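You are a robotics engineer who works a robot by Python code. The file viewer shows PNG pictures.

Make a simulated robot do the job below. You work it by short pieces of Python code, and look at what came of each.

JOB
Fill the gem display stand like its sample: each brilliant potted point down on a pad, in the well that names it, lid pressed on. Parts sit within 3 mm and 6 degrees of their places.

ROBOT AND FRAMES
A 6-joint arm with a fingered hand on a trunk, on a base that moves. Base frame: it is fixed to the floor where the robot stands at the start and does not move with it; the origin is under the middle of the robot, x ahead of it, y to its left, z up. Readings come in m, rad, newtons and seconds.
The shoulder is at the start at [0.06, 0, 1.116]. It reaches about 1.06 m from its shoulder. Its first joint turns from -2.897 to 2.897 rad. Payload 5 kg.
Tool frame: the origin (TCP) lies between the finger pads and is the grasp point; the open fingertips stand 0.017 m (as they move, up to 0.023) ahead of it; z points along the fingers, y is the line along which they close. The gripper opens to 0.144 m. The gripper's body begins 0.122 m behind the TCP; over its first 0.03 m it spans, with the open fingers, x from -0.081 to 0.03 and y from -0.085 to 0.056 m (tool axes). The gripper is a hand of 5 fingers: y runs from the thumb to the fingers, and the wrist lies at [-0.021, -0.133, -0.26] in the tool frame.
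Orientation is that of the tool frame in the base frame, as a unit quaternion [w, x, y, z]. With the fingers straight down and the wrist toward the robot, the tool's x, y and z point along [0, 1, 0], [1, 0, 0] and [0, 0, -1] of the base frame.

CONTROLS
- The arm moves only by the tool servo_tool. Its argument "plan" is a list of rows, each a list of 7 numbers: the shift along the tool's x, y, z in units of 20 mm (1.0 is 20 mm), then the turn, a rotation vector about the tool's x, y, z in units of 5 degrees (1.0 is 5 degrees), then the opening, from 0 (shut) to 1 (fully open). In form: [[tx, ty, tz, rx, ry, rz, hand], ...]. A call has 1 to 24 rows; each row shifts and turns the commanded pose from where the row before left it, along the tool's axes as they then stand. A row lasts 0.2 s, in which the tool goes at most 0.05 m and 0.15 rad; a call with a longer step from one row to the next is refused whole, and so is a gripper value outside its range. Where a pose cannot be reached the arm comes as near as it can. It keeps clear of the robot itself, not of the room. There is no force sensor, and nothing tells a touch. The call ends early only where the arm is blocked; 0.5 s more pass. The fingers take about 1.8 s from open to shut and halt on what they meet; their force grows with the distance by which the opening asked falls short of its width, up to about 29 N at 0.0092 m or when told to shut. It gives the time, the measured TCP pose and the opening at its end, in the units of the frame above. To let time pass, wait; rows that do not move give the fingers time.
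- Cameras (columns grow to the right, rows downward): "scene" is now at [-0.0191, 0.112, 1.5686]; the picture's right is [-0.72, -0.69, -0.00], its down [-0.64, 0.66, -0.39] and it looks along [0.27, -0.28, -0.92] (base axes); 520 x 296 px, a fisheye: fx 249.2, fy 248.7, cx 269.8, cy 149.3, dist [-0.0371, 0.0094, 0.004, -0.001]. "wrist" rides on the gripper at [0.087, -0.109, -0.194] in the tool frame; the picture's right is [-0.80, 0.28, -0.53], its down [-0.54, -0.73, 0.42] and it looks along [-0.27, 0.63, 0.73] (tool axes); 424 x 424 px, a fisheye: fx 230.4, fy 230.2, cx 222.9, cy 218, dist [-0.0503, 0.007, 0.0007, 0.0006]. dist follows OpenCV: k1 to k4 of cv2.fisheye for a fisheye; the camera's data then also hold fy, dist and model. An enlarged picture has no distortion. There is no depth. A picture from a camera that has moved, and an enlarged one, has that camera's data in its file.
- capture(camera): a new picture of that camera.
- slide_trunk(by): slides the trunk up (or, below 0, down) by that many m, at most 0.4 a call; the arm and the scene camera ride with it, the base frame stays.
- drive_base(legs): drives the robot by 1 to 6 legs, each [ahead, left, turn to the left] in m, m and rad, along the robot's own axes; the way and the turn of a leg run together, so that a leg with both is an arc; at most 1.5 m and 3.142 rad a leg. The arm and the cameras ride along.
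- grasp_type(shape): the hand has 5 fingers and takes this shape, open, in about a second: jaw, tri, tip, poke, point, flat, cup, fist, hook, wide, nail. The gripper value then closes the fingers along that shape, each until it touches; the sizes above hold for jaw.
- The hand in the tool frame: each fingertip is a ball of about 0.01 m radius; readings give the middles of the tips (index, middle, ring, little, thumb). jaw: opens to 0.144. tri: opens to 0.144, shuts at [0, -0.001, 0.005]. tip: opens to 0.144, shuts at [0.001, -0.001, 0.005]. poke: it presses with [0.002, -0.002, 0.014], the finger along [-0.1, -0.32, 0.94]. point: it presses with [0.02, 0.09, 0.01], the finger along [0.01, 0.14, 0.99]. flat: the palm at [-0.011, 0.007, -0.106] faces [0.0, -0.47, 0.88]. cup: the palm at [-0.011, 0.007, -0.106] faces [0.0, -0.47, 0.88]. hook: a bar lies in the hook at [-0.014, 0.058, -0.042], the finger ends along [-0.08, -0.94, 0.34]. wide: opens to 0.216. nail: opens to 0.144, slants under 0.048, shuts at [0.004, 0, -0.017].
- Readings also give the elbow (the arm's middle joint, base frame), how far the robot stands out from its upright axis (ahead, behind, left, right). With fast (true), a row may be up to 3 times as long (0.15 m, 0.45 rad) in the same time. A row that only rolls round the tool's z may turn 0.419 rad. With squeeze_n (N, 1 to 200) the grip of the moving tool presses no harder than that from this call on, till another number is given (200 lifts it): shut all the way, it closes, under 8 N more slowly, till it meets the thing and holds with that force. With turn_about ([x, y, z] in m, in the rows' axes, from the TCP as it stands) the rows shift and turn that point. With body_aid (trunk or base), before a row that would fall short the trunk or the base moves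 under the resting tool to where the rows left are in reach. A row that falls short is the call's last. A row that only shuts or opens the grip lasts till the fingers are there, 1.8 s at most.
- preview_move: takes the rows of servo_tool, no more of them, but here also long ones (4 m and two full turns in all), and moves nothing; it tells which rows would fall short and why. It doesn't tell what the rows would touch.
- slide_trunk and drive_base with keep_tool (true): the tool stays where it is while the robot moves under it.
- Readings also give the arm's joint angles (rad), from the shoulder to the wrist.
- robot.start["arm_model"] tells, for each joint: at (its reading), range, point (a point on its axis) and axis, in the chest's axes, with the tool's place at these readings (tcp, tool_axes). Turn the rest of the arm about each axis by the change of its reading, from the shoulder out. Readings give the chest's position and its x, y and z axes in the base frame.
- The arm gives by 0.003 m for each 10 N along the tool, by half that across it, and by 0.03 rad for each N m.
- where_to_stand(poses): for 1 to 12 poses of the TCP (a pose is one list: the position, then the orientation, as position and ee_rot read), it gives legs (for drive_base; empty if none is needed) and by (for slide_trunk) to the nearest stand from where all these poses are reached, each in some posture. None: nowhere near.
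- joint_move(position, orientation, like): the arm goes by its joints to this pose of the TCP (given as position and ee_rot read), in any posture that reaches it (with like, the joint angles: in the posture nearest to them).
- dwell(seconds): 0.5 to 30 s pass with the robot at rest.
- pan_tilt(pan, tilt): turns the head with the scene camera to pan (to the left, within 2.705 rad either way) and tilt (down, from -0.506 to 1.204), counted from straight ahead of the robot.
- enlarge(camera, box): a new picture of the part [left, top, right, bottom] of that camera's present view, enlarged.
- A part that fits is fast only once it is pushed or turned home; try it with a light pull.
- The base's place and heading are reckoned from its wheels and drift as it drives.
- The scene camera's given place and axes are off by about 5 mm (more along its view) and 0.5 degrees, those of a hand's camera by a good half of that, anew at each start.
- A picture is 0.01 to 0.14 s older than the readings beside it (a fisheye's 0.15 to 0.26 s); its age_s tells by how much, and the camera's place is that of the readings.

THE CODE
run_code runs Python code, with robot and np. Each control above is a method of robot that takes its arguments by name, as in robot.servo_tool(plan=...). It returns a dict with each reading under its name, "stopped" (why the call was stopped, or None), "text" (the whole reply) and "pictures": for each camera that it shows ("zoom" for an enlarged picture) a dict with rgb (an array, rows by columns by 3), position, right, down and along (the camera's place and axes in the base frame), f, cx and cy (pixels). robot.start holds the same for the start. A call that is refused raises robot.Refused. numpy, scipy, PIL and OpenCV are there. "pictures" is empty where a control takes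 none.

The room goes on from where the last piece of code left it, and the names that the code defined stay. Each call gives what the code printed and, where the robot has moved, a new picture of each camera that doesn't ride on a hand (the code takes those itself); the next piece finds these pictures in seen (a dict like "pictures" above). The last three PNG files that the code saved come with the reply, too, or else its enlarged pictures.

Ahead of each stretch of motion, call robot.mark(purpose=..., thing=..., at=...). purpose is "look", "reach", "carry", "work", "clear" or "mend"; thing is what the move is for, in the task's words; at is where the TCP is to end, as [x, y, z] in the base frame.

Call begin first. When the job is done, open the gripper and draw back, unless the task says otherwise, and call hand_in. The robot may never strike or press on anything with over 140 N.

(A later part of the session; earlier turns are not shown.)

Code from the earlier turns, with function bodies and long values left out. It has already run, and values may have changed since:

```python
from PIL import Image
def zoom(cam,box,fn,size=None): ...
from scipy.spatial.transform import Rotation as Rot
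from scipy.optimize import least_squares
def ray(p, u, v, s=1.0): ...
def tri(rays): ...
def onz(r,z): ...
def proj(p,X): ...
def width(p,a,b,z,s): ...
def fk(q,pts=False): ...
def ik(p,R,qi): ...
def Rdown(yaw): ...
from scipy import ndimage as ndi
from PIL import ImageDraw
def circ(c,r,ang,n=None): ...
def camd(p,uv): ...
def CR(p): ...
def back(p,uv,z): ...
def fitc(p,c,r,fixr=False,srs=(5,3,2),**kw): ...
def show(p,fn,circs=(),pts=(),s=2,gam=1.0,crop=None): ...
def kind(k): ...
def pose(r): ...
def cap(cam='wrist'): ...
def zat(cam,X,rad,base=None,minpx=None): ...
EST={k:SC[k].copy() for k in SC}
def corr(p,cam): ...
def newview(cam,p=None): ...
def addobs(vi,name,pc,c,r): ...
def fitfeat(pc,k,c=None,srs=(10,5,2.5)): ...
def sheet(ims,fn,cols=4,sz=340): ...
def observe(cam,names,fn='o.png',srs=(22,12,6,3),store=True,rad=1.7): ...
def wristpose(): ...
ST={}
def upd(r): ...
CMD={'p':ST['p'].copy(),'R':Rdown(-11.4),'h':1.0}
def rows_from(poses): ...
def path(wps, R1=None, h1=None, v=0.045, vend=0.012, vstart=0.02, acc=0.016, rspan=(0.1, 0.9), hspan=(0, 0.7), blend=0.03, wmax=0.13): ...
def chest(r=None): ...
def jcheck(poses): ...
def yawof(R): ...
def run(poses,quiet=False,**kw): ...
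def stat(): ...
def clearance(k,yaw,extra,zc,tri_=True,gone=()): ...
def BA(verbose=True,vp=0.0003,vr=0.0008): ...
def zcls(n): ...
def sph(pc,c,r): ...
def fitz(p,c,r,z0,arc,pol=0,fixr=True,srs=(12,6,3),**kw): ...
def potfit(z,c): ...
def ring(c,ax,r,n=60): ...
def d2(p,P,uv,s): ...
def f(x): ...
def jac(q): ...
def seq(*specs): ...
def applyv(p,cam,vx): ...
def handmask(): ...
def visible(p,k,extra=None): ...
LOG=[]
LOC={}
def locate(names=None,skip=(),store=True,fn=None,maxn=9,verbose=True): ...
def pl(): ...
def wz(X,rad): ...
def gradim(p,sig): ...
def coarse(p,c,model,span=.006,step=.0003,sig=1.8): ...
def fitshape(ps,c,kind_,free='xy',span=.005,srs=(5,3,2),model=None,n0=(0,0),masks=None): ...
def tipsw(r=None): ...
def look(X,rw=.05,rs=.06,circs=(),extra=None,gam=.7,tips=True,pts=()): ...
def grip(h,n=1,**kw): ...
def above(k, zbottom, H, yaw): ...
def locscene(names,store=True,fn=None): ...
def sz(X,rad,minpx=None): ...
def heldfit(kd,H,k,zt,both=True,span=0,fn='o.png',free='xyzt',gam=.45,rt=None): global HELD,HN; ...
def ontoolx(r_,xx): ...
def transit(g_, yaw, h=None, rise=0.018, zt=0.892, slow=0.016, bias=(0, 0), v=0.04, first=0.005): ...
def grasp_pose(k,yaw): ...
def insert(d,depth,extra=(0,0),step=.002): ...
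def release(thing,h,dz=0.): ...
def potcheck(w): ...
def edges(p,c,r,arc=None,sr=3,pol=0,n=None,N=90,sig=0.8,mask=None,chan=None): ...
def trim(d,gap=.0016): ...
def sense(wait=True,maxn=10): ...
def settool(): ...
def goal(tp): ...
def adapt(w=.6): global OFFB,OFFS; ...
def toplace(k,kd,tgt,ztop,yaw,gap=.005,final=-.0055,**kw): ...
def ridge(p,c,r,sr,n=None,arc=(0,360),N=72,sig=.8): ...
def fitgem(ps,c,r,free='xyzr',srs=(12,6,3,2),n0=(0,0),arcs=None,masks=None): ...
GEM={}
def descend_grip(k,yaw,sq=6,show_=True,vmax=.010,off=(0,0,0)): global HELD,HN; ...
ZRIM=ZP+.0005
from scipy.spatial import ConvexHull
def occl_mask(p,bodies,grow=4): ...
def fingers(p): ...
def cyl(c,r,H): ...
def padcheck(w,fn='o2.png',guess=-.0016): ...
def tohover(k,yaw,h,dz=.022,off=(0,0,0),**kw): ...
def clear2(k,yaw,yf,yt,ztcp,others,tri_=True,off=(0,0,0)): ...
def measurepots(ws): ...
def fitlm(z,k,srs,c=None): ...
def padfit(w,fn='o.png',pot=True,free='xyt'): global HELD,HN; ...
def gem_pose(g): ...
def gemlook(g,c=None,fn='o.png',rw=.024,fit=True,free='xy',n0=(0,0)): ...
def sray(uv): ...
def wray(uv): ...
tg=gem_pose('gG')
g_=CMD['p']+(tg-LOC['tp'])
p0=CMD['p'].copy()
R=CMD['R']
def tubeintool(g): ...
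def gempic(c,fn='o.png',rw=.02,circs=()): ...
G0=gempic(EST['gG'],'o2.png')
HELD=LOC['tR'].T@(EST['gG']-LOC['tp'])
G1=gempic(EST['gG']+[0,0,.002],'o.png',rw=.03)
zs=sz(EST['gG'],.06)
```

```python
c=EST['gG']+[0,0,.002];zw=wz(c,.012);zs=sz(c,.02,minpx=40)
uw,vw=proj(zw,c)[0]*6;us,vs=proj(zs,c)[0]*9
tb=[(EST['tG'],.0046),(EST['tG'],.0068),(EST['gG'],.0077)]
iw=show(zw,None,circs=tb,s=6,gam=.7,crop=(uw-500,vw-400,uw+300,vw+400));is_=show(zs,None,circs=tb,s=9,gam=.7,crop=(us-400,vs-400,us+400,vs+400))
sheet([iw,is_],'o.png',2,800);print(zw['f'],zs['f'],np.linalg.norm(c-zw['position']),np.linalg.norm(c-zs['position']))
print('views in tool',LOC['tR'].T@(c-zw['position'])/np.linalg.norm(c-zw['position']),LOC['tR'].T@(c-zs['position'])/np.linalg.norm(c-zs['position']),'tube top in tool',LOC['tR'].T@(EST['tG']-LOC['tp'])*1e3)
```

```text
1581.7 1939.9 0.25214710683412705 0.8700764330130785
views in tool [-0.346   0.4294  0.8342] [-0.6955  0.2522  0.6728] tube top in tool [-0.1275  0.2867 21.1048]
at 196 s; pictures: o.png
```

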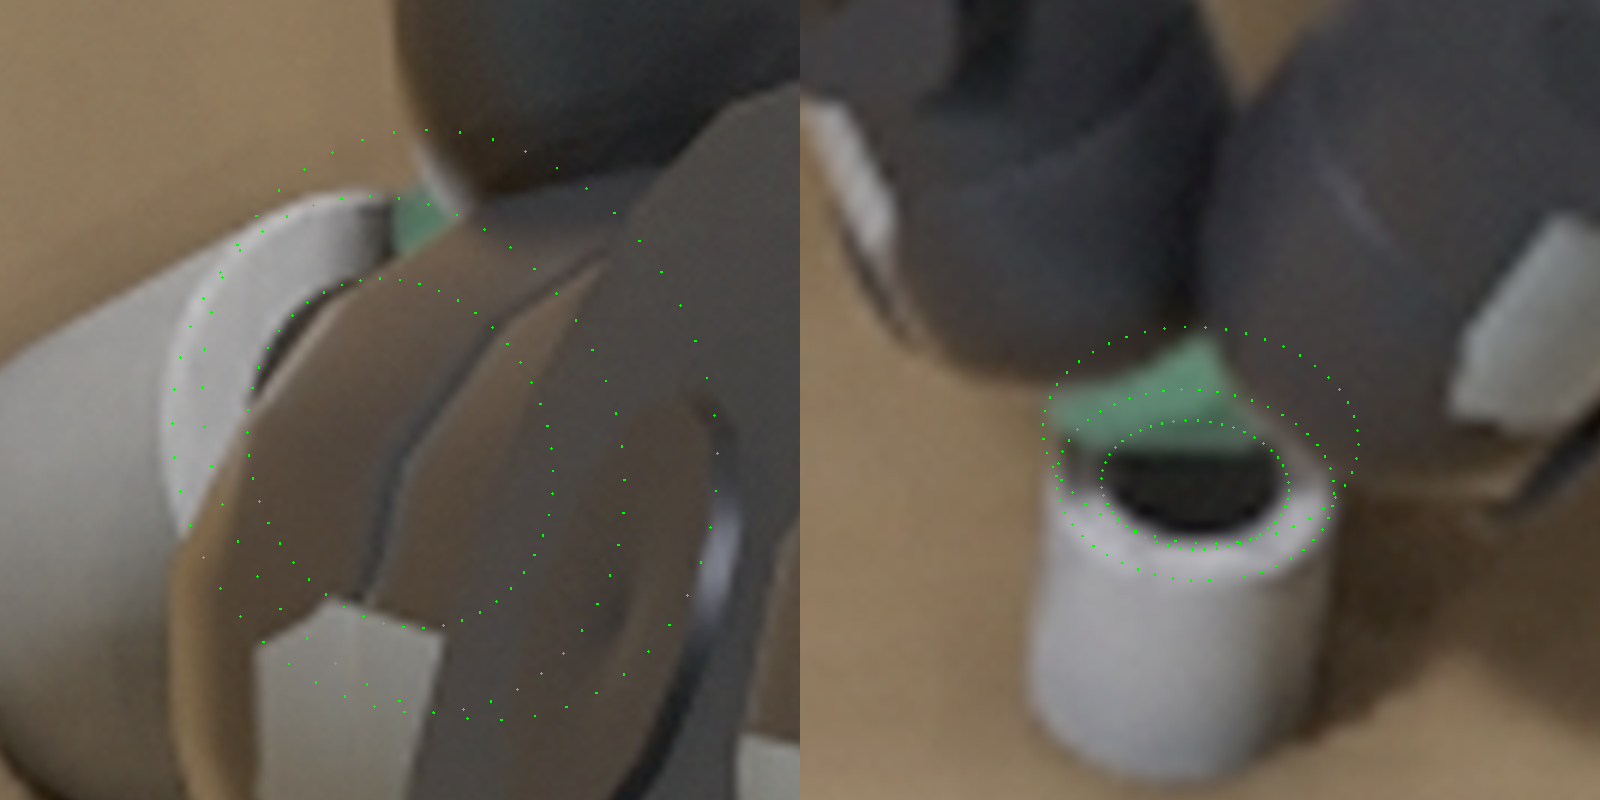

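```python
wr=lambda u,v:ray(zw,u+uw-500,v+vw-400,6)
sr_=lambda u,v:ray(zs,u-800+us-400,v+vs-400,9)
tt=lambda X:(LOC['tR'].T@(X-LOC['tp'])*1e3).round(1)
for a in((392,200),(398,255)):
    for b in((1052,412),(1085,445),(1180,450)):
        X,e=tri([wr(*a),sr_(*b)]);print(a,b,tt(X),round(e[0]*1e3,2))
def gemverts(r,n=12,ph=0):
    a=np.arange(n)*2*np.pi/n+ph;ring_=np.c_[np.cos(a),np.sin(a),0*a]
    return np.vstack([ring_*r+[0,0,.03*r],ring_*r-[0,0,.03*r],ring_*r*.56+[0,0,.33*r],[[0,0,-.89*r]]])
# observed masks on a coarse grid: green, and surely-not-gem (visible tube / board)
def masks(z,u0,v0,half,polyfree):
    im=z['rgb'].astype(float);g=(im[...,1]-im[...,0]>14)&(im[...,1]-im[...,2]>4)
    yy,xx=np.mgrid[:im.shape[0],:im.shape[1]];near=(abs(xx-u0)<half)&(abs(yy-v0)<half)
    m=Image.new('L',im.shape[1::-1]);d=ImageDraw.Draw(m)
    for P in polyfree:d.polygon(P,fill=1)
    free=(np.array(m)>0)&~ndi.binary_dilation(g,iterations=2)
    return np.argwhere(g&near)[:,::-1].astype(float),np.argwhere(free)[:,::-1].astype(float)
W_=lambda P:[((u+uw-500)/6,(v+vw-400)/6) for u,v in P];S_=lambda P:[((u-800+us-400)/9,(v+vs-400)/9) for u,v in P]
gw,fw=masks(zw,uw/6,vw/6,70,[W_([(0,0),(380,0),(405,150),(385,255),(320,290),(245,400),(165,560),(160,790),(0,790)])])
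gs,fs=masks(zs,us/9,vs/9,25,[S_([(820,380),(940,385),(1040,395),(1080,460),(1300,462),(1350,510),(1560,540),(1560,790),(820,790)])])
gw=gw[::2];fw=fw[::12];fs=fs[::3];print(len(gw),len(fw),len(gs),len(fs))
def sd(uv,P):
    h=ConvexHull(uv);return (P@h.equations[:,:2].T+h.equations[:,2]).max(1)
V0=gemverts(.0079)
FI=np.array([[.5,8.0,4.0,9.0],[.2,-10.0,2.2,10.8]])*1e-3
def cost(x):
    Rg=Rot.from_rotvec(x[3:]).as_matrix();V=V0@Rg.T+x[:3]*1e-3   # tool axes flipped so that z is up
    Vt=V*[1,-1,-1];Vw=Vt@LOC['tR'].T+LOC['tp'];o=[]
    for z,g,f,s in((zw,gw,fw,6.3),(zs,gs,fs,2.2)):
        uv=proj(z,Vw);o+=[np.maximum(sd(uv,g),0).clip(0,4*s).__pow__(2).mean()/s**2*6,(np.maximum(-sd(uv,f),0)**2).sum()/s**2/40]
    return sum(o),Vt
from scipy.optimize import minimize
rng=np.random.default_rng(0);sol=[]
for i in range(60):
    x0=np.r_[rng.normal([-2,0,-14],[3,1,2]),Rot.random(random_state=i).as_rotvec()]
    s=minimize(lambda x:cost(x)[0]+.002*((x[0]+2)**2+4*x[1]**2+(x[2]+14)**2),x0,method='Nelder-Mead',options=dict(maxfev=500,xatol=.05,fatol=1e-3,initial_simplex=x0+np.vstack([np.zeros(6),np.diag([2,2,2,.4,.4,.4])])))
    ax=Rot.from_rotvec(s.x[3:]).apply([0,0,1.])*[1,-1,-1];sol.append((s.fun,s.x[:3]*[1,-1,-1],ax,cost(s.x)[1][:,2].max()*1e3))
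for f_,c_,a_,lo in sorted(sol,key=lambda t:t[0])[:22]:print(round(f_,3),'girdle centre tool',c_.round(1),'table normal tool',a_.round(2),'lowest z',round(lo,1))
```

```text
(392, 200) (1052, 412) [ 3.8  5.6 16.9] 1.32
(392, 200) (1085, 445) [ 4.2  4.5 17.1] 0.18
(392, 200) (1180, 450) [ 7.  -0.3 11.4] 1.39
(398, 255) (1052, 412) [ 2.2  5.9 18.8] 1.79
(398, 255) (1085, 445) [ 2.5  4.8 19. ] 0.65
(398, 255) (1180, 450) [ 5.4 -0.  13.3] 0.94
27 517 153 1039
0.003 girdle centre tool [-1.6  0.4 14.6] table normal tool [ 0.23 -0.51  0.83] lowest z 19.2
0.003 girdle centre tool [-1.7  0.5 14.7] table normal tool [ 0.21 -0.49  0.84] lowest z 19.3
0.004 girdle centre tool [-1.7  0.3 15.1] table normal tool [ 0.26 -0.47  0.84] lowest z 19.6
0.004 girdle centre tool [-1.6  0.4 14.9] table normal tool [ 0.26 -0.47  0.84] lowest z 19.5
0.004 girdle centre tool [-1.6  0.4 15.1] table normal tool [ 0.27 -0.46  0.84] lowest z 19.7
0.004 girdle centre tool [-1.5  0.3 15.1] table normal tool [ 0.31 -0.48  0.82] lowest z 19.7
0.004 girdle centre tool [-0.6  0.3 13.9] table normal tool [ 0.63 -0.72  0.29] lowest z 21.5
0.005 girdle centre tool [-0.6  0.2 14.3] table normal tool [ 0.58 -0.63  0.52] lowest z 21.2
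0.005 girdle centre tool [-0.6  0.2 14.3] table normal tool [ 0.6  -0.65  0.47] lowest z 21.4
0.005 girdle centre tool [-0.5  0.2 14.3] table normal tool [ 0.6  -0.64  0.48] lowest z 21.4
0.005 girdle centre tool [-0.5  0.1 14.3] table normal tool [ 0.63 -0.65  0.43] lowest z 21.5
0.005 girdle centre tool [-1.8  0.5 14.8] table normal tool [ 0.21 -0.49  0.85] lowest z 19.4
0.005 girdle centre tool [-0.5  0.3 13.9] table normal tool [ 0.65 -0.71  0.28] lowest z 21.3
0.005 girdle centre tool [-0.5  0.2 14. ] table normal tool [ 0.57 -0.65  0.51] lowest z 20.9
0.005 girdle centre tool [-0.9  0.3 15.1] table normal tool [ 0.45 -0.51  0.74] lowest z 20.4
0.005 girdle centre tool [-0.5  0.3 13.9] table normal tool [ 0.63 -0.71  0.31] lowest z 21.5
0.006 girdle centre tool [-0.6  0.3 13.5] table normal tool [ 0.63 -0.73  0.24] lowest z 21.2
0.006 girdle centre tool [-0.6  0.3 13.5] table normal tool [ 0.64 -0.74  0.21] lowest z 21.1
0.006 girdle centre tool [-0.7  0.4 13.2] table normal tool [-0.66  0.73 -0.16] lowest z 21.0
0.006 girdle centre tool [-1.1  0.7 13.6] table normal tool [-0.62  0.76 -0.18] lowest z 21.3
0.007 girdle centre tool [-0.7  0.4 13.1] table normal tool [-0.67  0.73 -0.15] lowest z 21.0
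0.007 girdle centre tool [-0.6  0.3 13.1] table normal tool [-0.67  0.72 -0.16] lowest z 20.8
at 196 s; pictures: none, as the robot has not moved
```

```python
def gemsurf(r):
    V=gemverts(r);h=ConvexHull(V);P=[V]
    for s in h.simplices:
        w=rng.dirichlet([1,1,1],5);P.append(w@V[s])
    return np.vstack(P)
GS=gemsurf(.0078)*1e3;TT=np.array([-.13,.29,21.1])
FS=[(np.array([.8,7.3,3.8]),9.0),(np.array([.3,-10.,1.8]),10.8)]
def phys(x):
    P=(GS@Rot.from_rotvec(x[3:]).as_matrix().T+x[:3])*[1,-1,-1]
    pf=[r-np.linalg.norm(P-c,axis=1).min() for c,r in FS]
    rr=np.hypot(P[:,0]-TT[0],P[:,1]-TT[1]);dz=P[:,2]-TT[2];dr=np.maximum(4.6-rr,rr-6.8)
    pt=np.where((dz>0)&(dr<0),np.minimum(dz,-dr),-np.hypot(np.maximum(-dz,0),np.maximum(dr,0))).max()
    return pf[0],pf[1],pt
# sharpen the picture term with outline points
OW=np.array(W_([(392,200),(394,228),(398,255),(420,188)]));OS=np.array(S_([(1052,410),(1068,432),(1090,447),(1150,451),(1220,452),(1280,448)]))
def total(x):
    c,Vt=cost(x);Vw=Vt@LOC['tR'].T+LOC['tp']
    c+=(sd(proj(zw,Vw),OW)**2).mean()/6.3**2+(sd(proj(zs,Vw),OS)**2).mean()/2.2**2
    a,b,t=phys(x);return c+.1*(max(0,a-1.2)**2+max(0,b-1.2)**2)+max(0,t-.2)**2
sol=[]
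for i in range(110):
    x0=np.r_[rng.normal([-2,0,-15],[2.5,1,1.5]),Rot.random(random_state=100+i).as_rotvec()]
    s=minimize(total,x0,method='Nelder-Mead',options=dict(maxfev=450,xatol=.05,fatol=1e-3,initial_simplex=x0+np.vstack([np.zeros(6),np.diag([2,2,2,.4,.4,.4])])))
    sol.append((s.fun,s.x))
sol.sort(key=lambda t:t[0]);fam=[]
for f_,x_ in sol:
    ax=Rot.from_rotvec(x_[3:]).apply([0,0,1.])*[1,-1,-1]
    if all(ax@b[2]<.96 for b in fam):fam.append((f_,x_,ax))
ims=[]
for f_,x_,ax in fam[:8]:
    print(round(f_,3),'centre',(x_[:3]*[1,-1,-1]).round(1),'table normal',ax.round(2),'pen idx,thumb,tube',np.round(phys(x_),1))
    Vw=cost(x_)[1]@LOC['tR'].T+LOC['tp'];im=show(zs,None,s=9,gam=.7);d=ImageDraw.Draw(im);uv=(proj(zs,Vw)+.5)*9
    for k in range(12):
        for a,b in((k,(k+1)%12),(24+k,24+(k+1)%12),(k,36)):d.line([*uv[a],*uv[b]],fill=(255,0,0) if b!=36 else (255,255,0))
    ims.append(im.crop((us-250,vs-280,us+250,vs+220)))
sheet(ims,'o.png',4,400)
```

```text
0.06 centre [-3.3  1.9 15.3] table normal [-0.06  0.63 -0.77] pen idx,thumb,tube [-0.6 -0.  -0.7]
0.095 centre [-3.8  2.8 17.6] table normal [ 0.13 -0.06  0.99] pen idx,thumb,tube [-0.6 -4.7 -0.6]
0.098 centre [ 0.1  1.2 15.3] table normal [ 0.72 -0.3   0.63] pen idx,thumb,tube [1.2 0.5 0.2]
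0.111 centre [-2.4  0.8 16.9] table normal [ 0.38 -0.38  0.84] pen idx,thumb,tube [-0.7 -1.3  0.2]
0.122 centre [-2.2  3.8 15.3] table normal [-0.33 -0.38 -0.87] pen idx,thumb,tube [ 1.6 -4.3  0.2]
0.146 centre [-1.9  4.4 17.1] table normal [0.44 0.13 0.89] pen idx,thumb,tube [ 0.3 -5.1  0.2]
0.185 centre [-3.4  2.  15.8] table normal [ 0.05  0.13 -0.99] pen idx,thumb,tube [-1.2 -2.9  0.2]
0.187 centre [-1.9  1.7 14.1] table normal [-0.27  0.76 -0.59] pen idx,thumb,tube [ 1.4  1.2 -0.6]
at 196 s; pictures: o.png
```

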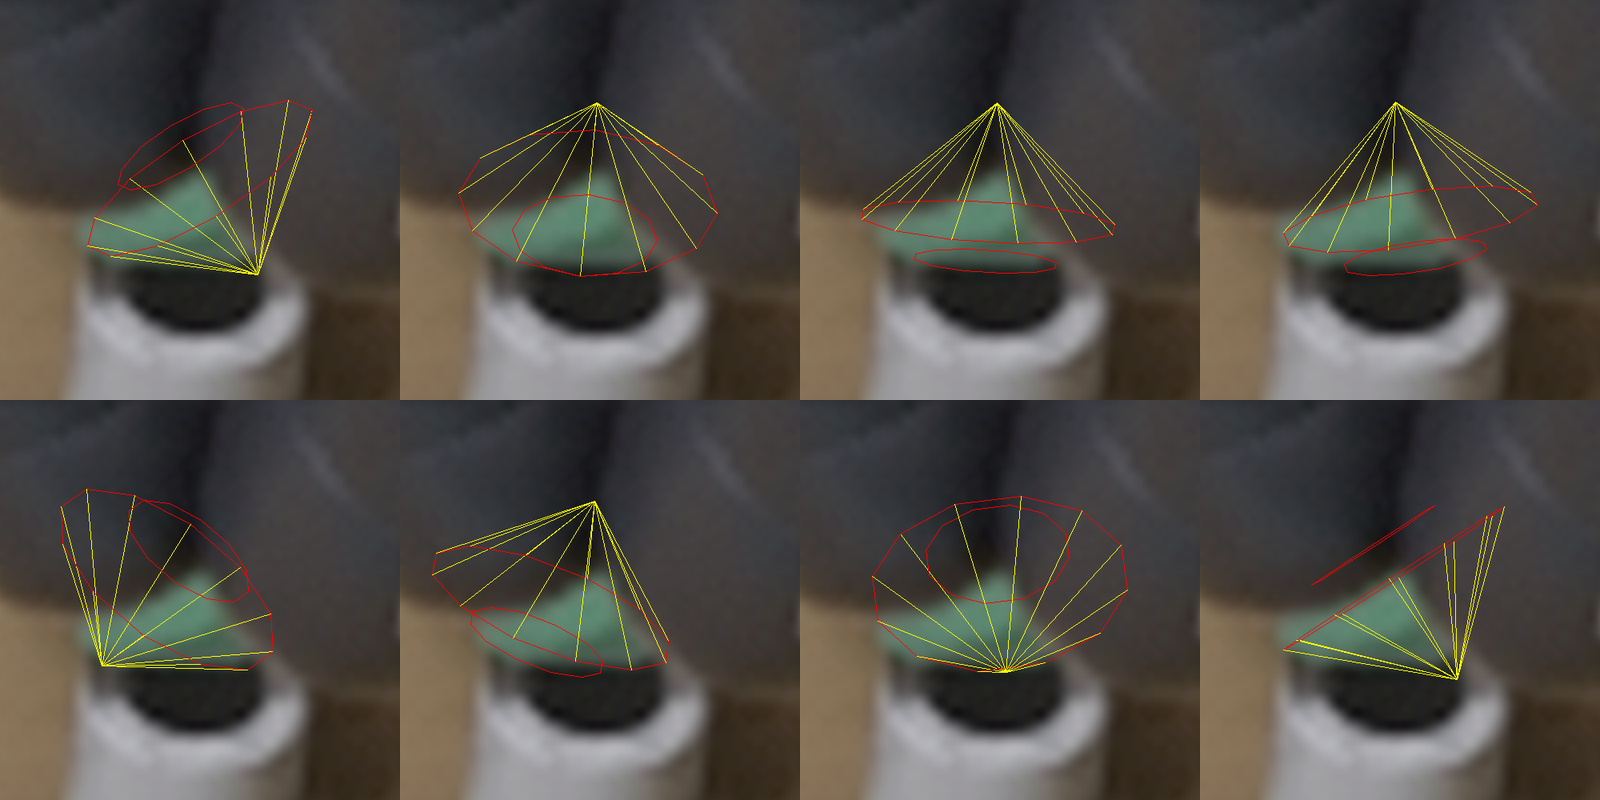

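```python
robot.mark(purpose='mend',thing='tourmaline brilliant',at=LOC['tp'].tolist())
run([(CMD['p'].copy(),CMD['R'],h) for h in(.04,.09,.15,.2)]);sense();stat()
G2=gempic(EST['gG']+[0,0,.001],'o.png',rw=.02,circs=[(EST['tG'],.0046)])
```

```text
t 198.1 pos [ 0.7255 -0.5091  0.8453] err mm [-0.9  0.7  1.9] rot err deg [0.   0.   0.18] w 0.0285 J [0.236, 0.354, 0.0, 1.705, 0.435, 1.148, -1.934] chest z 0.9456
  tips [[0.0013, 0.0225, 0.0051], [-0.0115, -0.0042, -0.0656], [-0.0356, -0.0102, -0.0792], [-0.0524, -0.0129, -0.088], [-0.0009, -0.0266, 0.0046]]
scene lm {'dR': 0.09, 'dY': 0.04, 'dG': 0.02, 'dB': 0.2, 'dP': 0.15, 'lid1': 0.03, 'lid2': 0.03, 'lid3': 0.06, 'lid4': 0.14}
true-read mm [ 1.05  0.79 -0.87] true-cmd mm [0.15 1.53 0.9 ] rot true-cmd [-0.05 -0.02 -0.03] true [ 0.7265 -0.5083  0.8443]
t 198.6 pos [ 0.7255 -0.5091  0.8452] err mm [-0.9  0.7  1.8] rot err deg [0.   0.   0.18] w 0.029 J [0.236, 0.354, 0.0, 1.705, 0.435, 1.148, -1.934] chest z 0.9456
  tips [[0.0009, 0.0251, 0.0047], [-0.0115, -0.0042, -0.0656], [-0.0356, -0.0102, -0.0792], [-0.0524, -0.0129, -0.088], [-0.0009, -0.0266, 0.0046]]
at 199 s; pictures: scene, o.png
```

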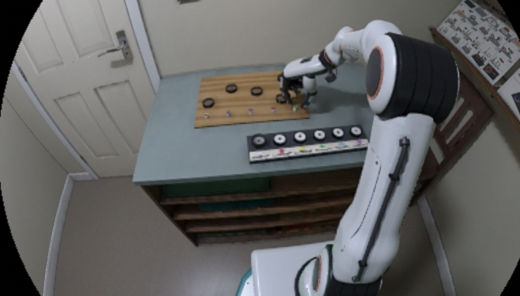

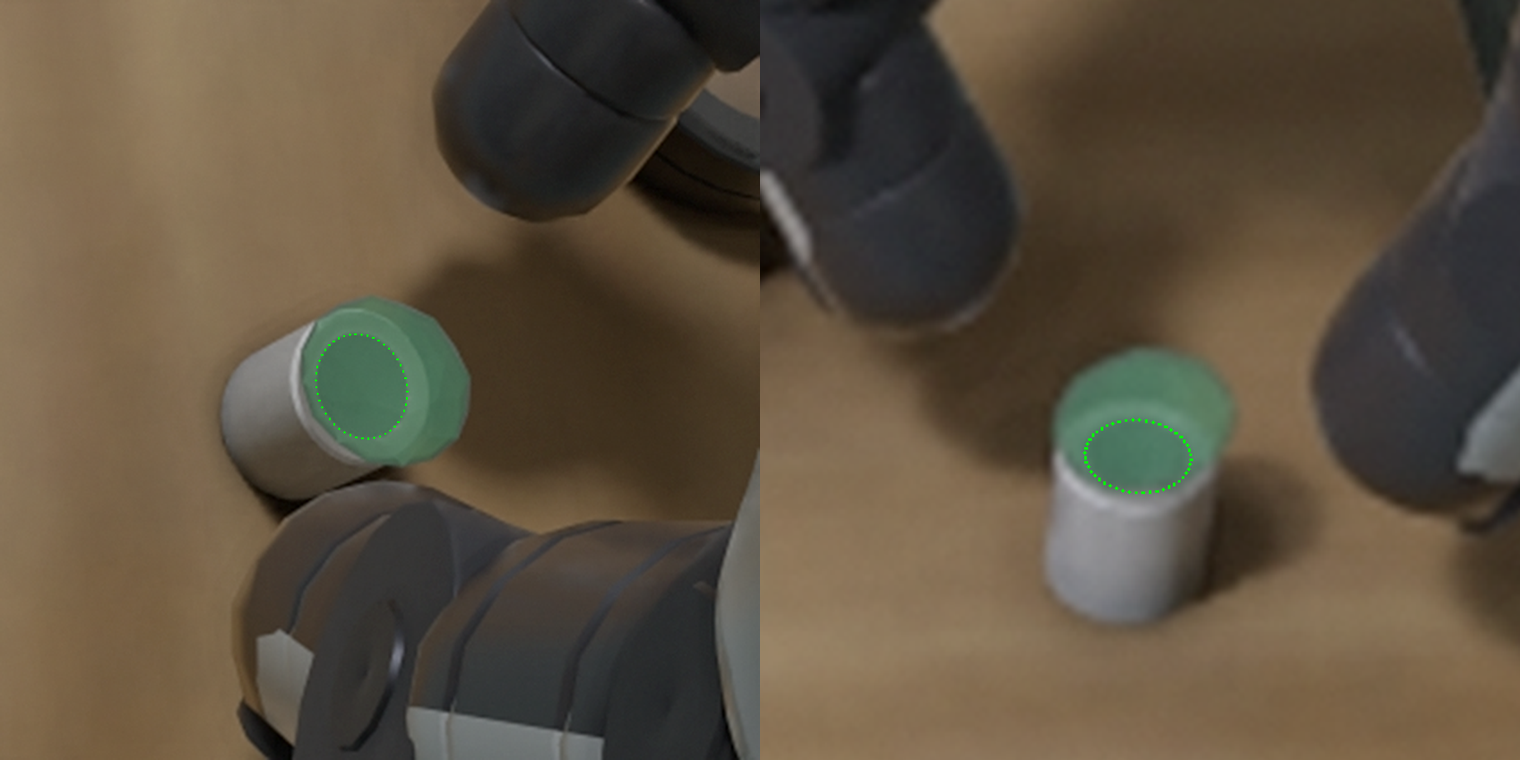

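```python
sense(wait=False)
zw,zs=gempic(EST['gG'],'o.png',rw=.014)
w=robot.capture(camera='wrist')['pictures']['wrist']
Image.fromarray(w['rgb']).resize((848,848),Image.LANCZOS).save('w.png')
stat()
```

```text
scene lm {'dR': 0.09, 'dY': 0.04, 'dG': 0.02, 'dB': 0.2, 'dP': 0.15, 'lid1': 0.02, 'lid2': 0.02, 'lid3': 0.07, 'lid4': 0.15}
true-read mm [ 1.05  0.79 -0.87] true-cmd mm [0.15 1.53 0.9 ] rot true-cmd [-0.05 -0.02 -0.03] true [ 0.7265 -0.5083  0.8443]
t 198.6 pos [ 0.7255 -0.5091  0.8452] err mm [-0.9  0.7  1.8] rot err deg [0.   0.   0.18] w 0.029 J [0.236, 0.354, 0.0, 1.705, 0.435, 1.148, -1.934] chest z 0.9456
  tips [[0.0009, 0.0251, 0.0047], [-0.0115, -0.0042, -0.0656], [-0.0356, -0.0102, -0.0792], [-0.0524, -0.0129, -0.088], [-0.0009, -0.0266, 0.0046]]
at 199 s; pictures: o.png, w.png
```

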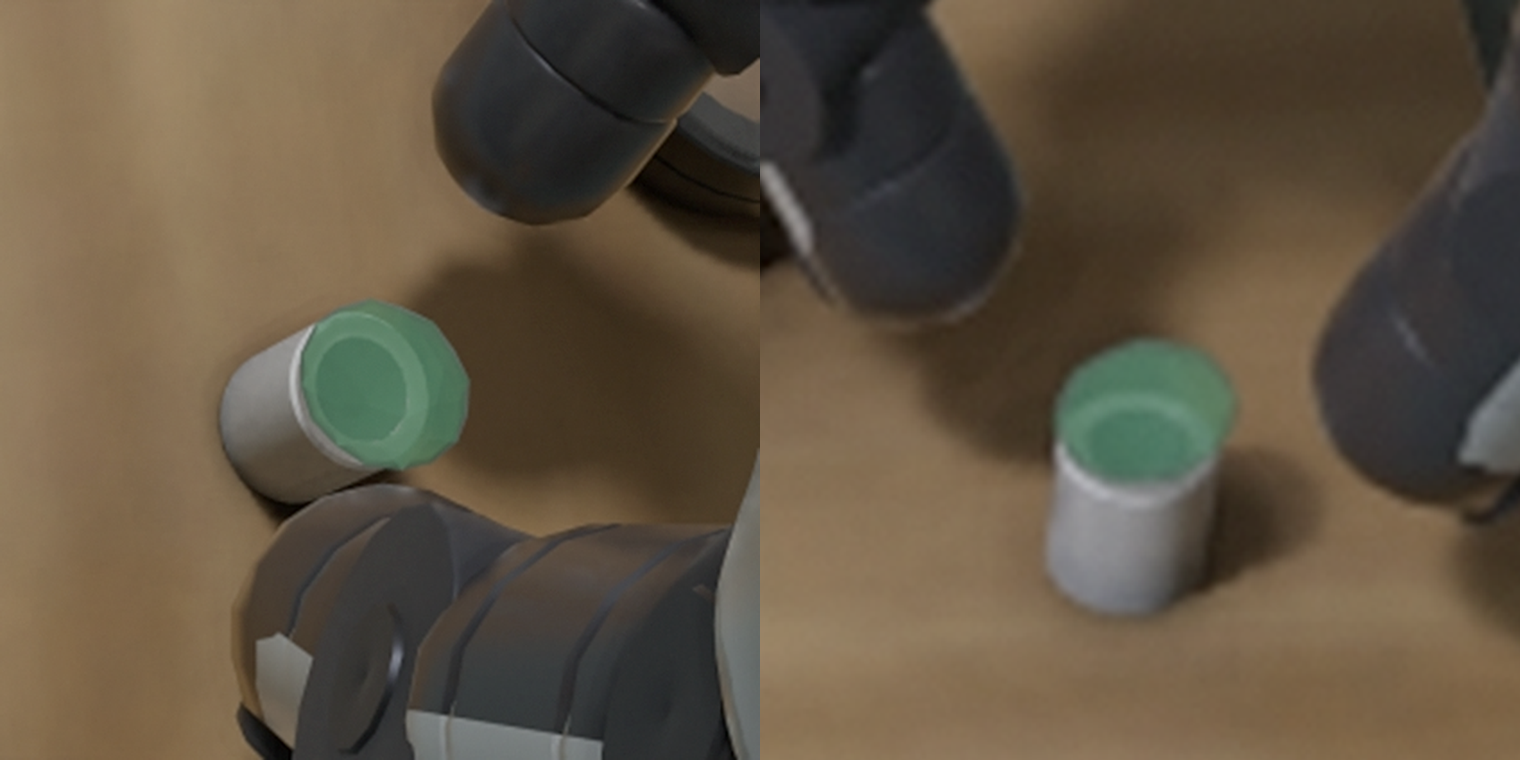

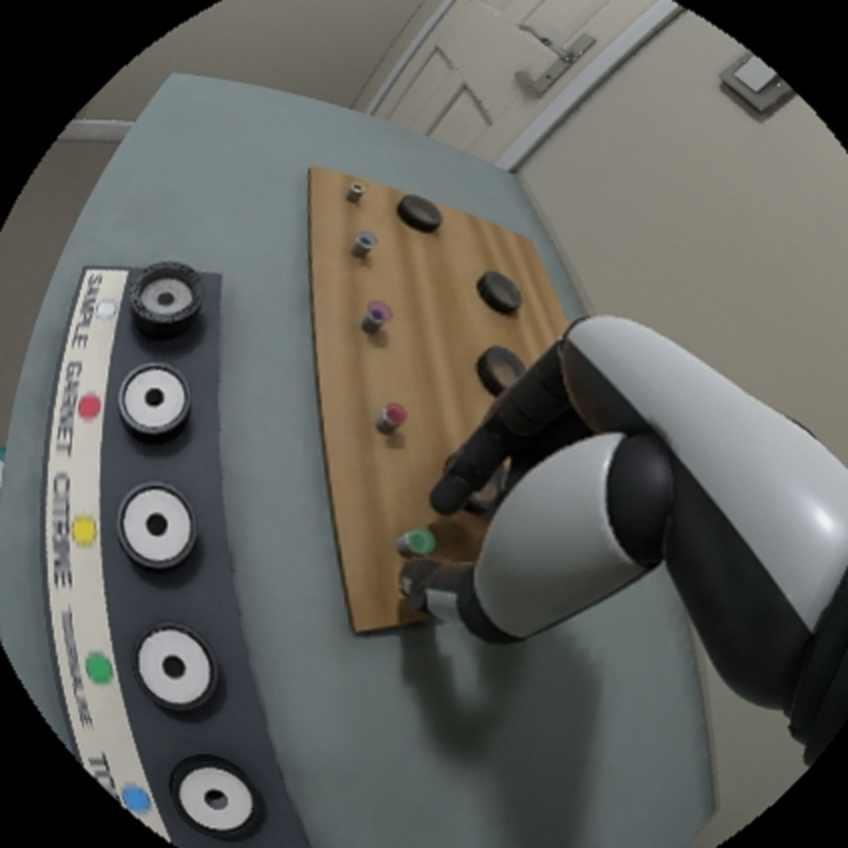

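```python
def gV(x,r):
    # x: cx,cy,cz,rx,ry,phase
    return gemverts(r,ph=x[5])@Rot.from_rotvec([x[3],x[4],0]).as_matrix().T+x[:3]
def hull2(p,V):
    uv=proj(p,V);h=ConvexHull(uv);return uv[h.vertices],h.equations
def chroma(p,sg=1.0):
    a=ndi.gaussian_filter(p['rgb'].astype(float),(sg,sg,0))+6;L=np.log(a)
    return np.dstack([(L[...,0]-L[...,1])/1.414,(L[...,0]+L[...,1]-2*L[...,2])/2.449,L.mean(2)*.25])
def siledges(p,x,r,sr,mask=None,n=72,lum=1.):
    P,eq=hull2(p,gV(x,r));c=P.mean(0);C=chroma(p,1.0)*[1,1,lum];out=[]
    for a in np.arange(n)*2*np.pi/n:
        d=np.array([np.cos(a),np.sin(a)]);den=eq[:,:2]@d;t=np.where(den>1e-9,-(eq[:,:2]@c+eq[:,2])/np.maximum(den,1e-9),1e9);k=t.argmin();q=c+d*t[k];nn=eq[k,:2]
        if mask and not mask(q):continue
        s=np.arange(-sr-2,sr+2.01,.25);g=0
        tt=np.array([-nn[1],nn[0]]);V=0
        for o in(-1,0,1):
            pts=q+s[:,None]*nn+o*tt;V=V+np.stack([ndi.map_coordinates(C[...,j],[pts[:,1],pts[:,0]],order=1,mode='nearest') for j in range(3)],1)/3
        g=np.linalg.norm(V[8:]-V[:-8],axis=1);sm=s[4:-4];i=g.argmax()
        if 0<i<len(g)-1 and g[i]>.02:
            w=g[max(0,i-6):i+7]**4;out.append(q+nn*(sm[max(0,i-6):i+7]@w/w.sum()))
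    return np.array(out).reshape(-1,2)
def silfit(ps,x0,r,free='xyzt',srs=(12,6,3,2),masks=None,prior=None,lum=1.):
    best=None
    for ph in np.radians([0,10,20]):
        x=np.r_[x0[:5],ph,r];fi=[0,1]+([2] if 'z' in free else [])+([3,4] if 't' in free else [])+[5]+([6] if 'r' in free else [])
        for sr in srs:
            E=[siledges(p,x,x[6],max(1.5,sr*p['f']/np.linalg.norm(p['position']-x[:3])/7000),masks[j] if masks else None,lum=lum) for j,p in enumerate(ps)]
            def f(y):
                xx=x.copy();xx[fi]=y;V=gV(xx,xx[6]);out=[]
                for p,e in zip(ps,E):
                    if not len(e):continue
                    _,eq=hull2(p,V);dist=np.linalg.norm(p['position']-xx[:3]);out.append((e@eq[:,:2].T+eq[:,2]).max(1)*dist/p['f']*1e3*(1 if dist<.5 else .6))
                if prior:out.append(prior(xx))
                return np.concatenate(out)
            s=least_squares(f,x[fi],loss='cauchy',f_scale=.15 if sr<8 else .4,x_scale=np.array([1e-3,1e-3,1e-3,.1,.1,.2,1e-3])[fi],max_nfev=25);x[fi]=s.x
        m=float(np.mean(np.minimum(np.abs(s.fun),.3)))
        if best is None or m<best[2]:best=(x.copy(),E,m)
    return best
def gemshow(ps,x,E,fn,half=.016,szp=700):
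    ims=[]
    for p,e in zip(ps,E):
        k=p['f']/np.linalg.norm(p['position']-x[:3]);u,v=proj(p,x[:3])[0];s=szp/(2*half*k)
        im=show(p,None,pts=[e] if len(e) else [],s=s,gam=.75);d=ImageDraw.Draw(im);P,_=hull2(p,gV(x,x[6]));P=(P+.5)*s-.5
        d.line([tuple(q) for q in np.vstack([P,P[:1]])],fill=(0,0,255),width=1)
        ims.append(im.crop((u*s-szp/2,v*s-szp/2,u*s+szp/2,v*s+szp/2)))
    sheet(ims,fn,len(ims),szp)
for g in ['gR','gP','gG']:
    c=EST[g];ps=[wz(c,.018),sz(c,.02,minpx=40)]
    x,E,m=silfit(ps,np.r_[c,0,0],GEM[g][5],free='xyztr')
    print(g,'rel tube',((x[:3]-EST['t'+g[1]])*1e3).round(2),'tilt',np.degrees(x[3:6]).round(1),'r',round(x[6]*1e3,2),round(m,3));gemshow(ps,x,E,g+'.png')
```

```text
gR rel tube [-0.07 -0.1   3.12] tilt [ 1.2  0.8 18.4] r 7.24 0.102
gP rel tube [ 0.01 -0.07  5.09] tilt [ 0.5  0.6 13.4] r 9.35 0.105
gG rel tube [ 0.05 -0.42  4.1 ] tilt [-10.8  -2.4  28.7] r 7.96 0.136
at 199 s; pictures: gR.png, gP.png, gG.png
```

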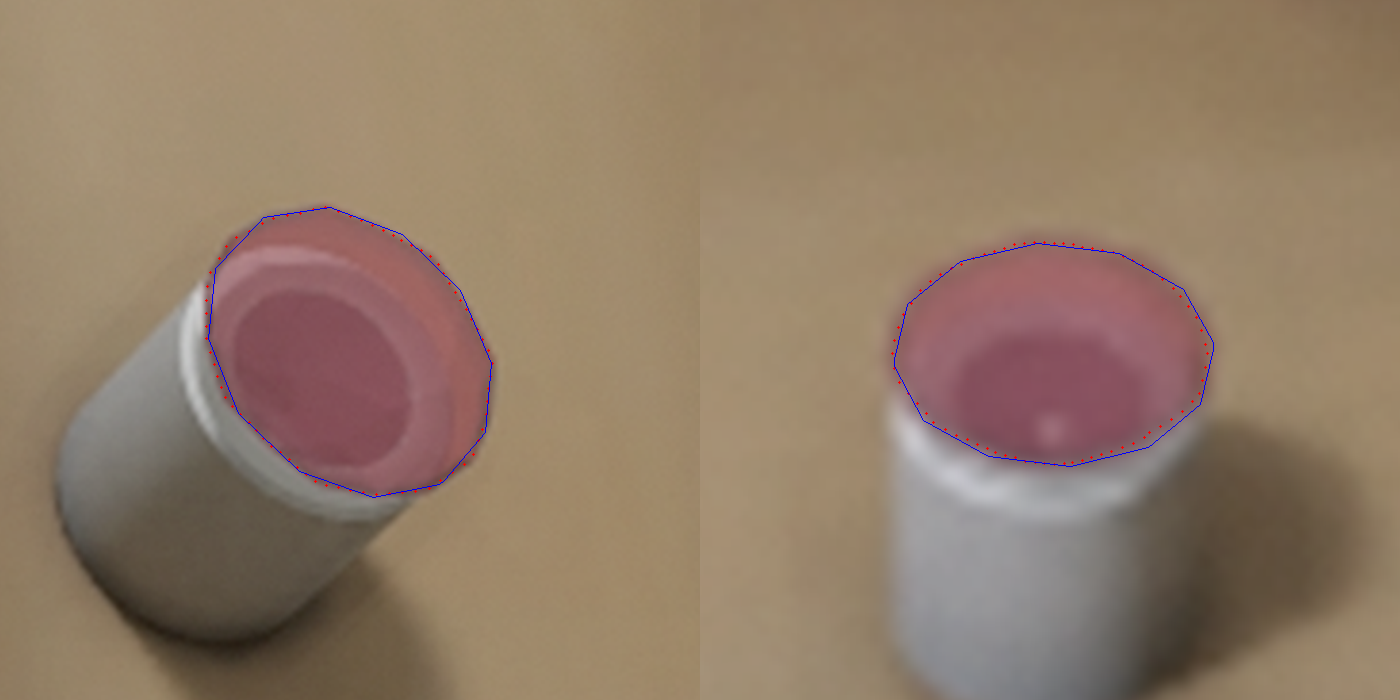

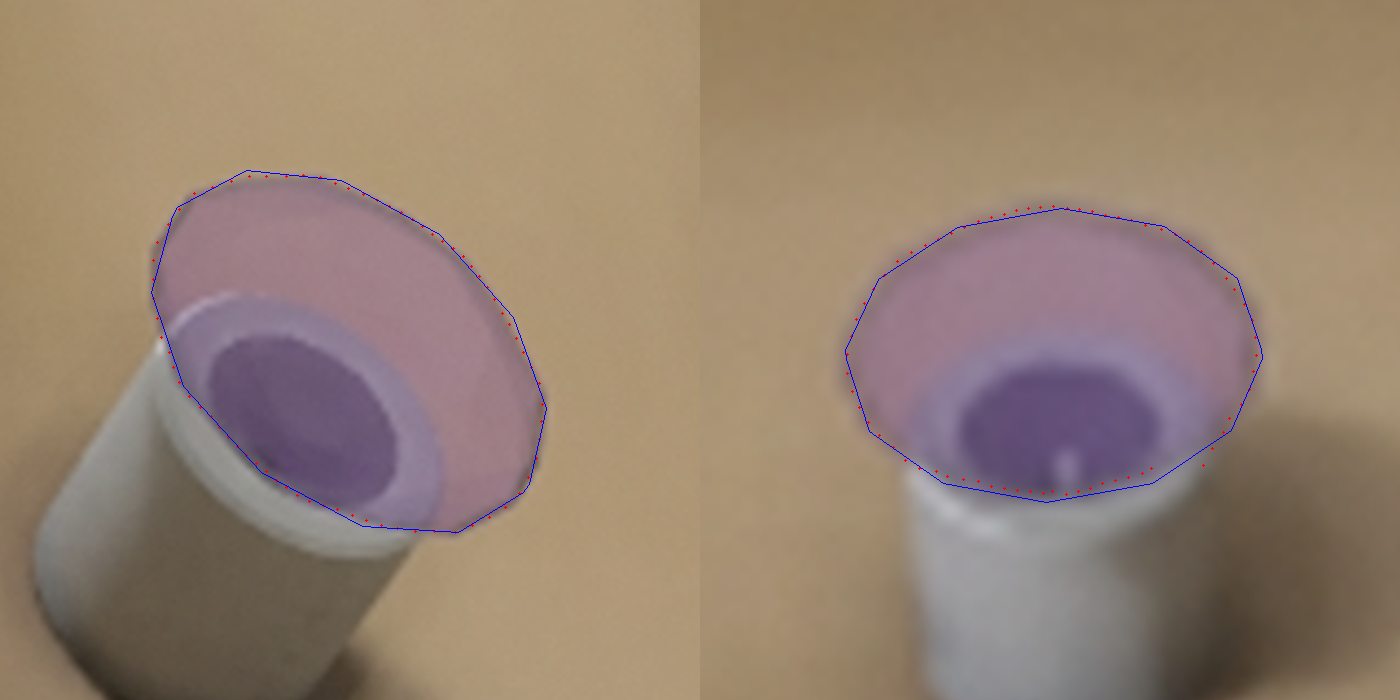

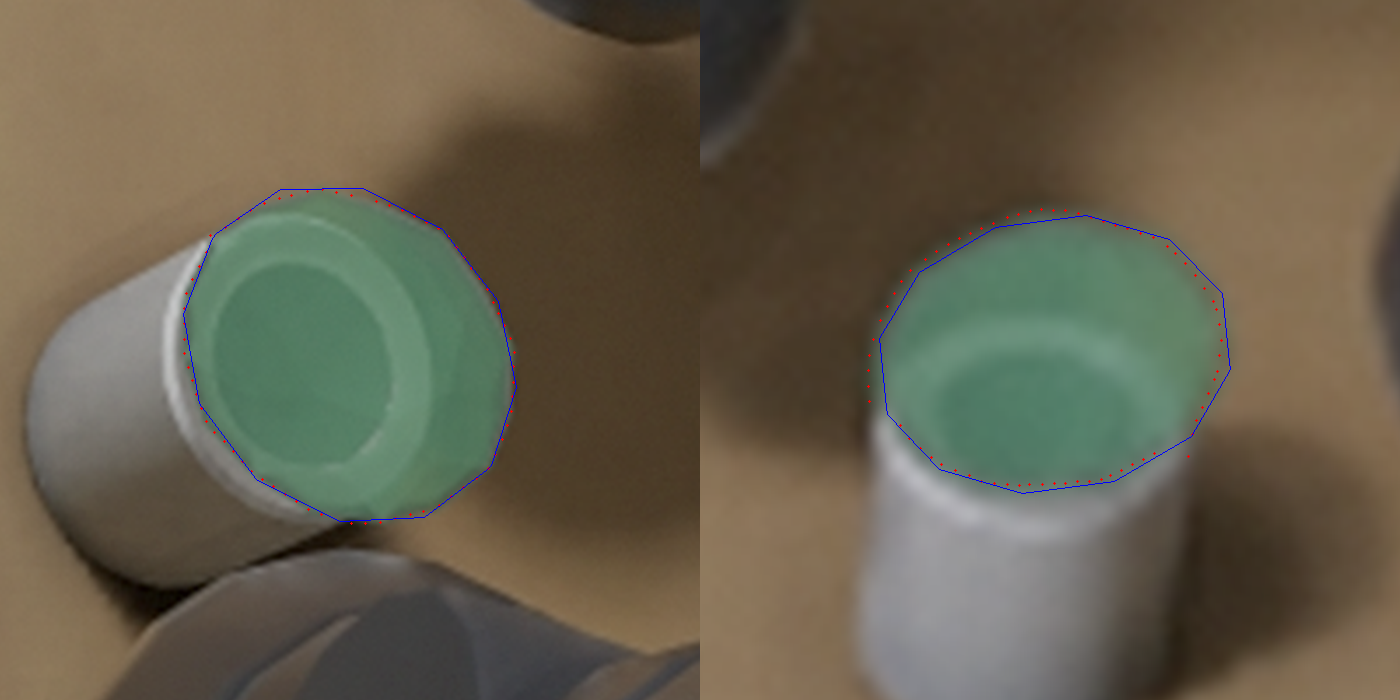

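```python
T=tipsw();ims=[]
for i in(0,4):
    z=wz(T[i]+[0,0,.004],.022);ims.append(show(z,None,pts=[sph(z,T[i],.01)],gam=.5))
for i in(0,4):
    z=sz(T[i]+[0,0,.004],.022,minpx=20);ims.append(show(z,None,pts=[sph(z,T[i],.01)],gam=.5))
sheet(ims,'o.png',2,700)
print({k:(v if k not in('pictures','text','arm_model') else '...') for k,v in ST['r'].items()})
print(robot.start['text'][:3000])
```

```text
{'stopped': None, 'text': '...', 'time': 198.6, 'position': [0.7255, -0.5091, 0.8452], 'ee_rot': [0.0, 0.381, 0.924, 0.0], 'gripper_width': 0.029, 'shape': 'tip', 'fingertips': [[0.0009, 0.0251, 0.0047], [-0.0115, -0.0042, -0.0656], [-0.0356, -0.0102, -0.0792], [-0.0524, -0.0129, -0.088], [-0.0009, -0.0266, 0.0046]], 'joint angles': [0.236, 0.354, 0.0, 1.705, 0.435, 1.148, -1.934], 'elbow': [0.3018, -0.4578, 1.2628], 'trunk travel left (down, up)': [-0.355, 0.235], 'robot x, y, heading': [0.097, -0.3788, -0.192], 'stands out': [0.734, 0.319, 0.319, 0.319], 'chest position': [0.0995, -0.3774, 0.9456], 'chest axes': [[0.9803, -0.1976, -0.0012], [0.1976, 0.9803, -0.0002], [0.0012, -0.0001, 1.0]], 'head pan, tilt': [-0.099, 0.918], 'pictures': '...'}
time: 0.0
position: [0.2423, -0.4452, 1.0617]
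ee_rot: [0.0, 0.706, 0.708, 0.0]
gripper_width: 0.1436
shape: jaw
fingertips: [[0.0087, 0.0809, 0.005], [-0.0161, 0.0823, 0.0069], [-0.0393, 0.0833, 0.0001], [-0.0609, 0.0795, -0.0258], [-0.0002, -0.0831, 0.0032]]
joint angles: [1.464, 0.119, 0.0, 1.895, 0.323, 1.37, -2.159]
elbow: [0.0689, -0.0812, 1.465]
trunk travel left (down, up): [-0.525, 0.065]
robot x, y, heading: [-0.0005, 0.0009, 0.002]
stands out: [0.35, 0.319, 0.319, 0.534]
chest position: [0.0005, -0.0011, 1.1148]
chest axes: [[1.0, 0.0, 0.0001], [0.0, 1.0, 0.0008], [-0.0001, -0.0008, 1.0]]
head pan, tilt: [-0.803, 1.175]
at 199 s; pictures: o.png
```

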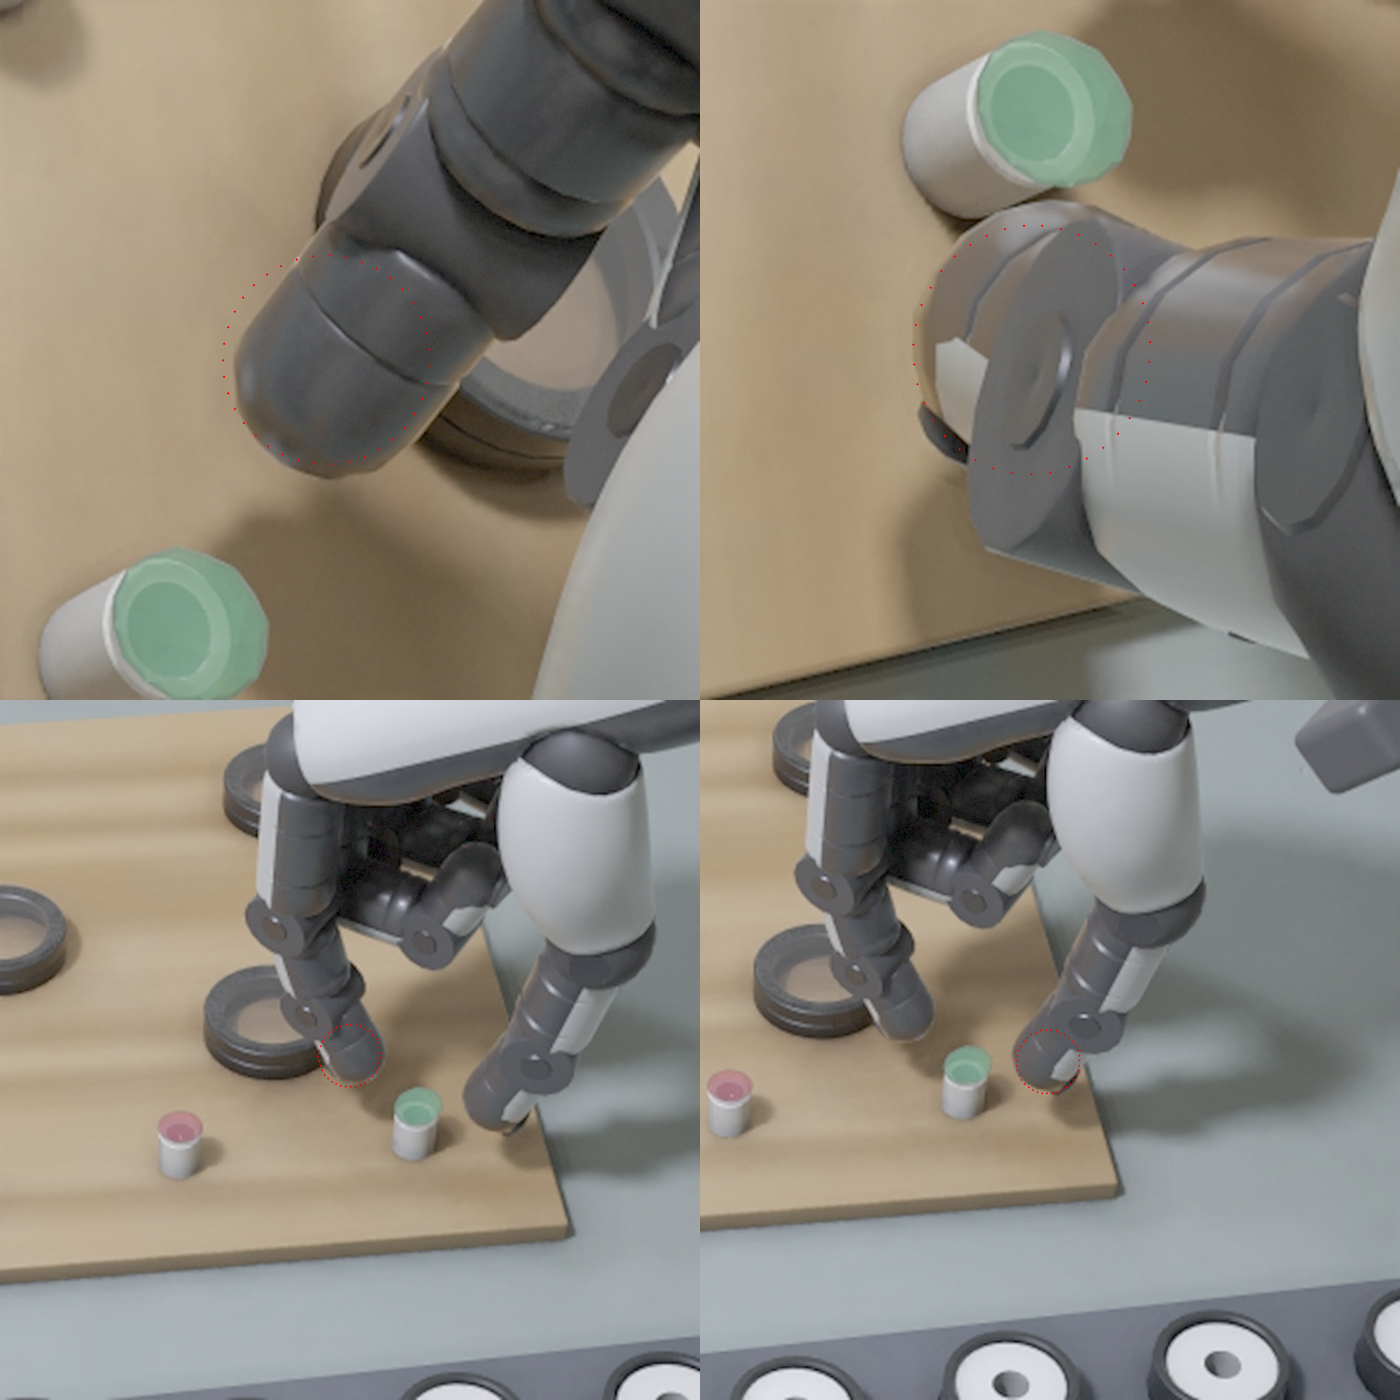

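```python
def haspic(v,d=0):
    if isinstance(v,dict):
        if 'rgb' in v:return True
        return d<2 and any(haspic(x,d+1) for x in list(v.values())[:6])
    if isinstance(v,(list,tuple)):return d<2 and any(haspic(x,d+1) for x in v[:6])
    return False
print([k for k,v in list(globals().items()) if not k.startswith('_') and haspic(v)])
import os
fs=sorted([f for f in os.listdir('.') if f.endswith('.png')],key=os.path.getmtime);print(fs[-25:])
for l in LOG[-10:]:print(l['t'],l['cmd'],l['true'])
```

```text
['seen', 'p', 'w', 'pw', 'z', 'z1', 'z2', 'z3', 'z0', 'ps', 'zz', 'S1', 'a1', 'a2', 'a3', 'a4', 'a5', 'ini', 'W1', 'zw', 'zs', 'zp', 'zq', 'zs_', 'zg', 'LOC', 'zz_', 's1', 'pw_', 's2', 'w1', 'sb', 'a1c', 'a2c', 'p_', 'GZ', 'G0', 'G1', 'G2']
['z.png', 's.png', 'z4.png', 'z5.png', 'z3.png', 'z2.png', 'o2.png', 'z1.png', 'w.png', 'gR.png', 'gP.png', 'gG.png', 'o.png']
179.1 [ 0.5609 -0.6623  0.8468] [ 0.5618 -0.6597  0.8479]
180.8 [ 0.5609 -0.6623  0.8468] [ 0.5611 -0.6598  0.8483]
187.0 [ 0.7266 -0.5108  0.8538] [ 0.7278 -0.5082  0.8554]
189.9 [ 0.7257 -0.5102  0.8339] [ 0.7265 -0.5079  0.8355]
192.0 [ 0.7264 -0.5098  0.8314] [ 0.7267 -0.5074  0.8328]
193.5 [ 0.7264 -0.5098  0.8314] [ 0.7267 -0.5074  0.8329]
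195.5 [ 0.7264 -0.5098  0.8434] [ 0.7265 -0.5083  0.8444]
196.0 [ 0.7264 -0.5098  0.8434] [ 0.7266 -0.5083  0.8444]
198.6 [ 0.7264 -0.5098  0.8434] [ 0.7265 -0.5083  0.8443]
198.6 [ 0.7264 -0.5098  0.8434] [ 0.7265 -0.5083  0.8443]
at 199 s; pictures: none, as the robot has not moved
```

```python
for n in ['GZ','G0','G1','G2']:
    v=globals()[n];print(n,type(v),len(v),[type(q) for q in v][:6] if not isinstance(v,dict) else list(v.keys()))
def cropat(p,X,half,szp=480,gam=.7):
    k=p['f']/np.linalg.norm(p['position']-X);u,v=proj(p,X)[0];s=szp/(2*half*k)
    return show(p,None,s=s,gam=gam).crop((u*s-szp/2,v*s-szp/2,u*s+szp/2,v*s+szp/2))
ims=[]
for j in(0,1):
    for G in(G0,G1,G2):
        ims.append(cropat(G[j],EST['gG']+[0,0,.003],.03 if j else .02))
sheet(ims,'o.png',3,480)
```

```text
GZ <class 'dict'> 5 ['gR', 'gY', 'gG', 'gB', 'gP']
G0 <class 'tuple'> 2 [<class 'dict'>, <class 'dict'>]
G1 <class 'tuple'> 2 [<class 'dict'>, <class 'dict'>]
G2 <class 'tuple'> 2 [<class 'dict'>, <class 'dict'>]
at 199 s; pictures: o.png
```

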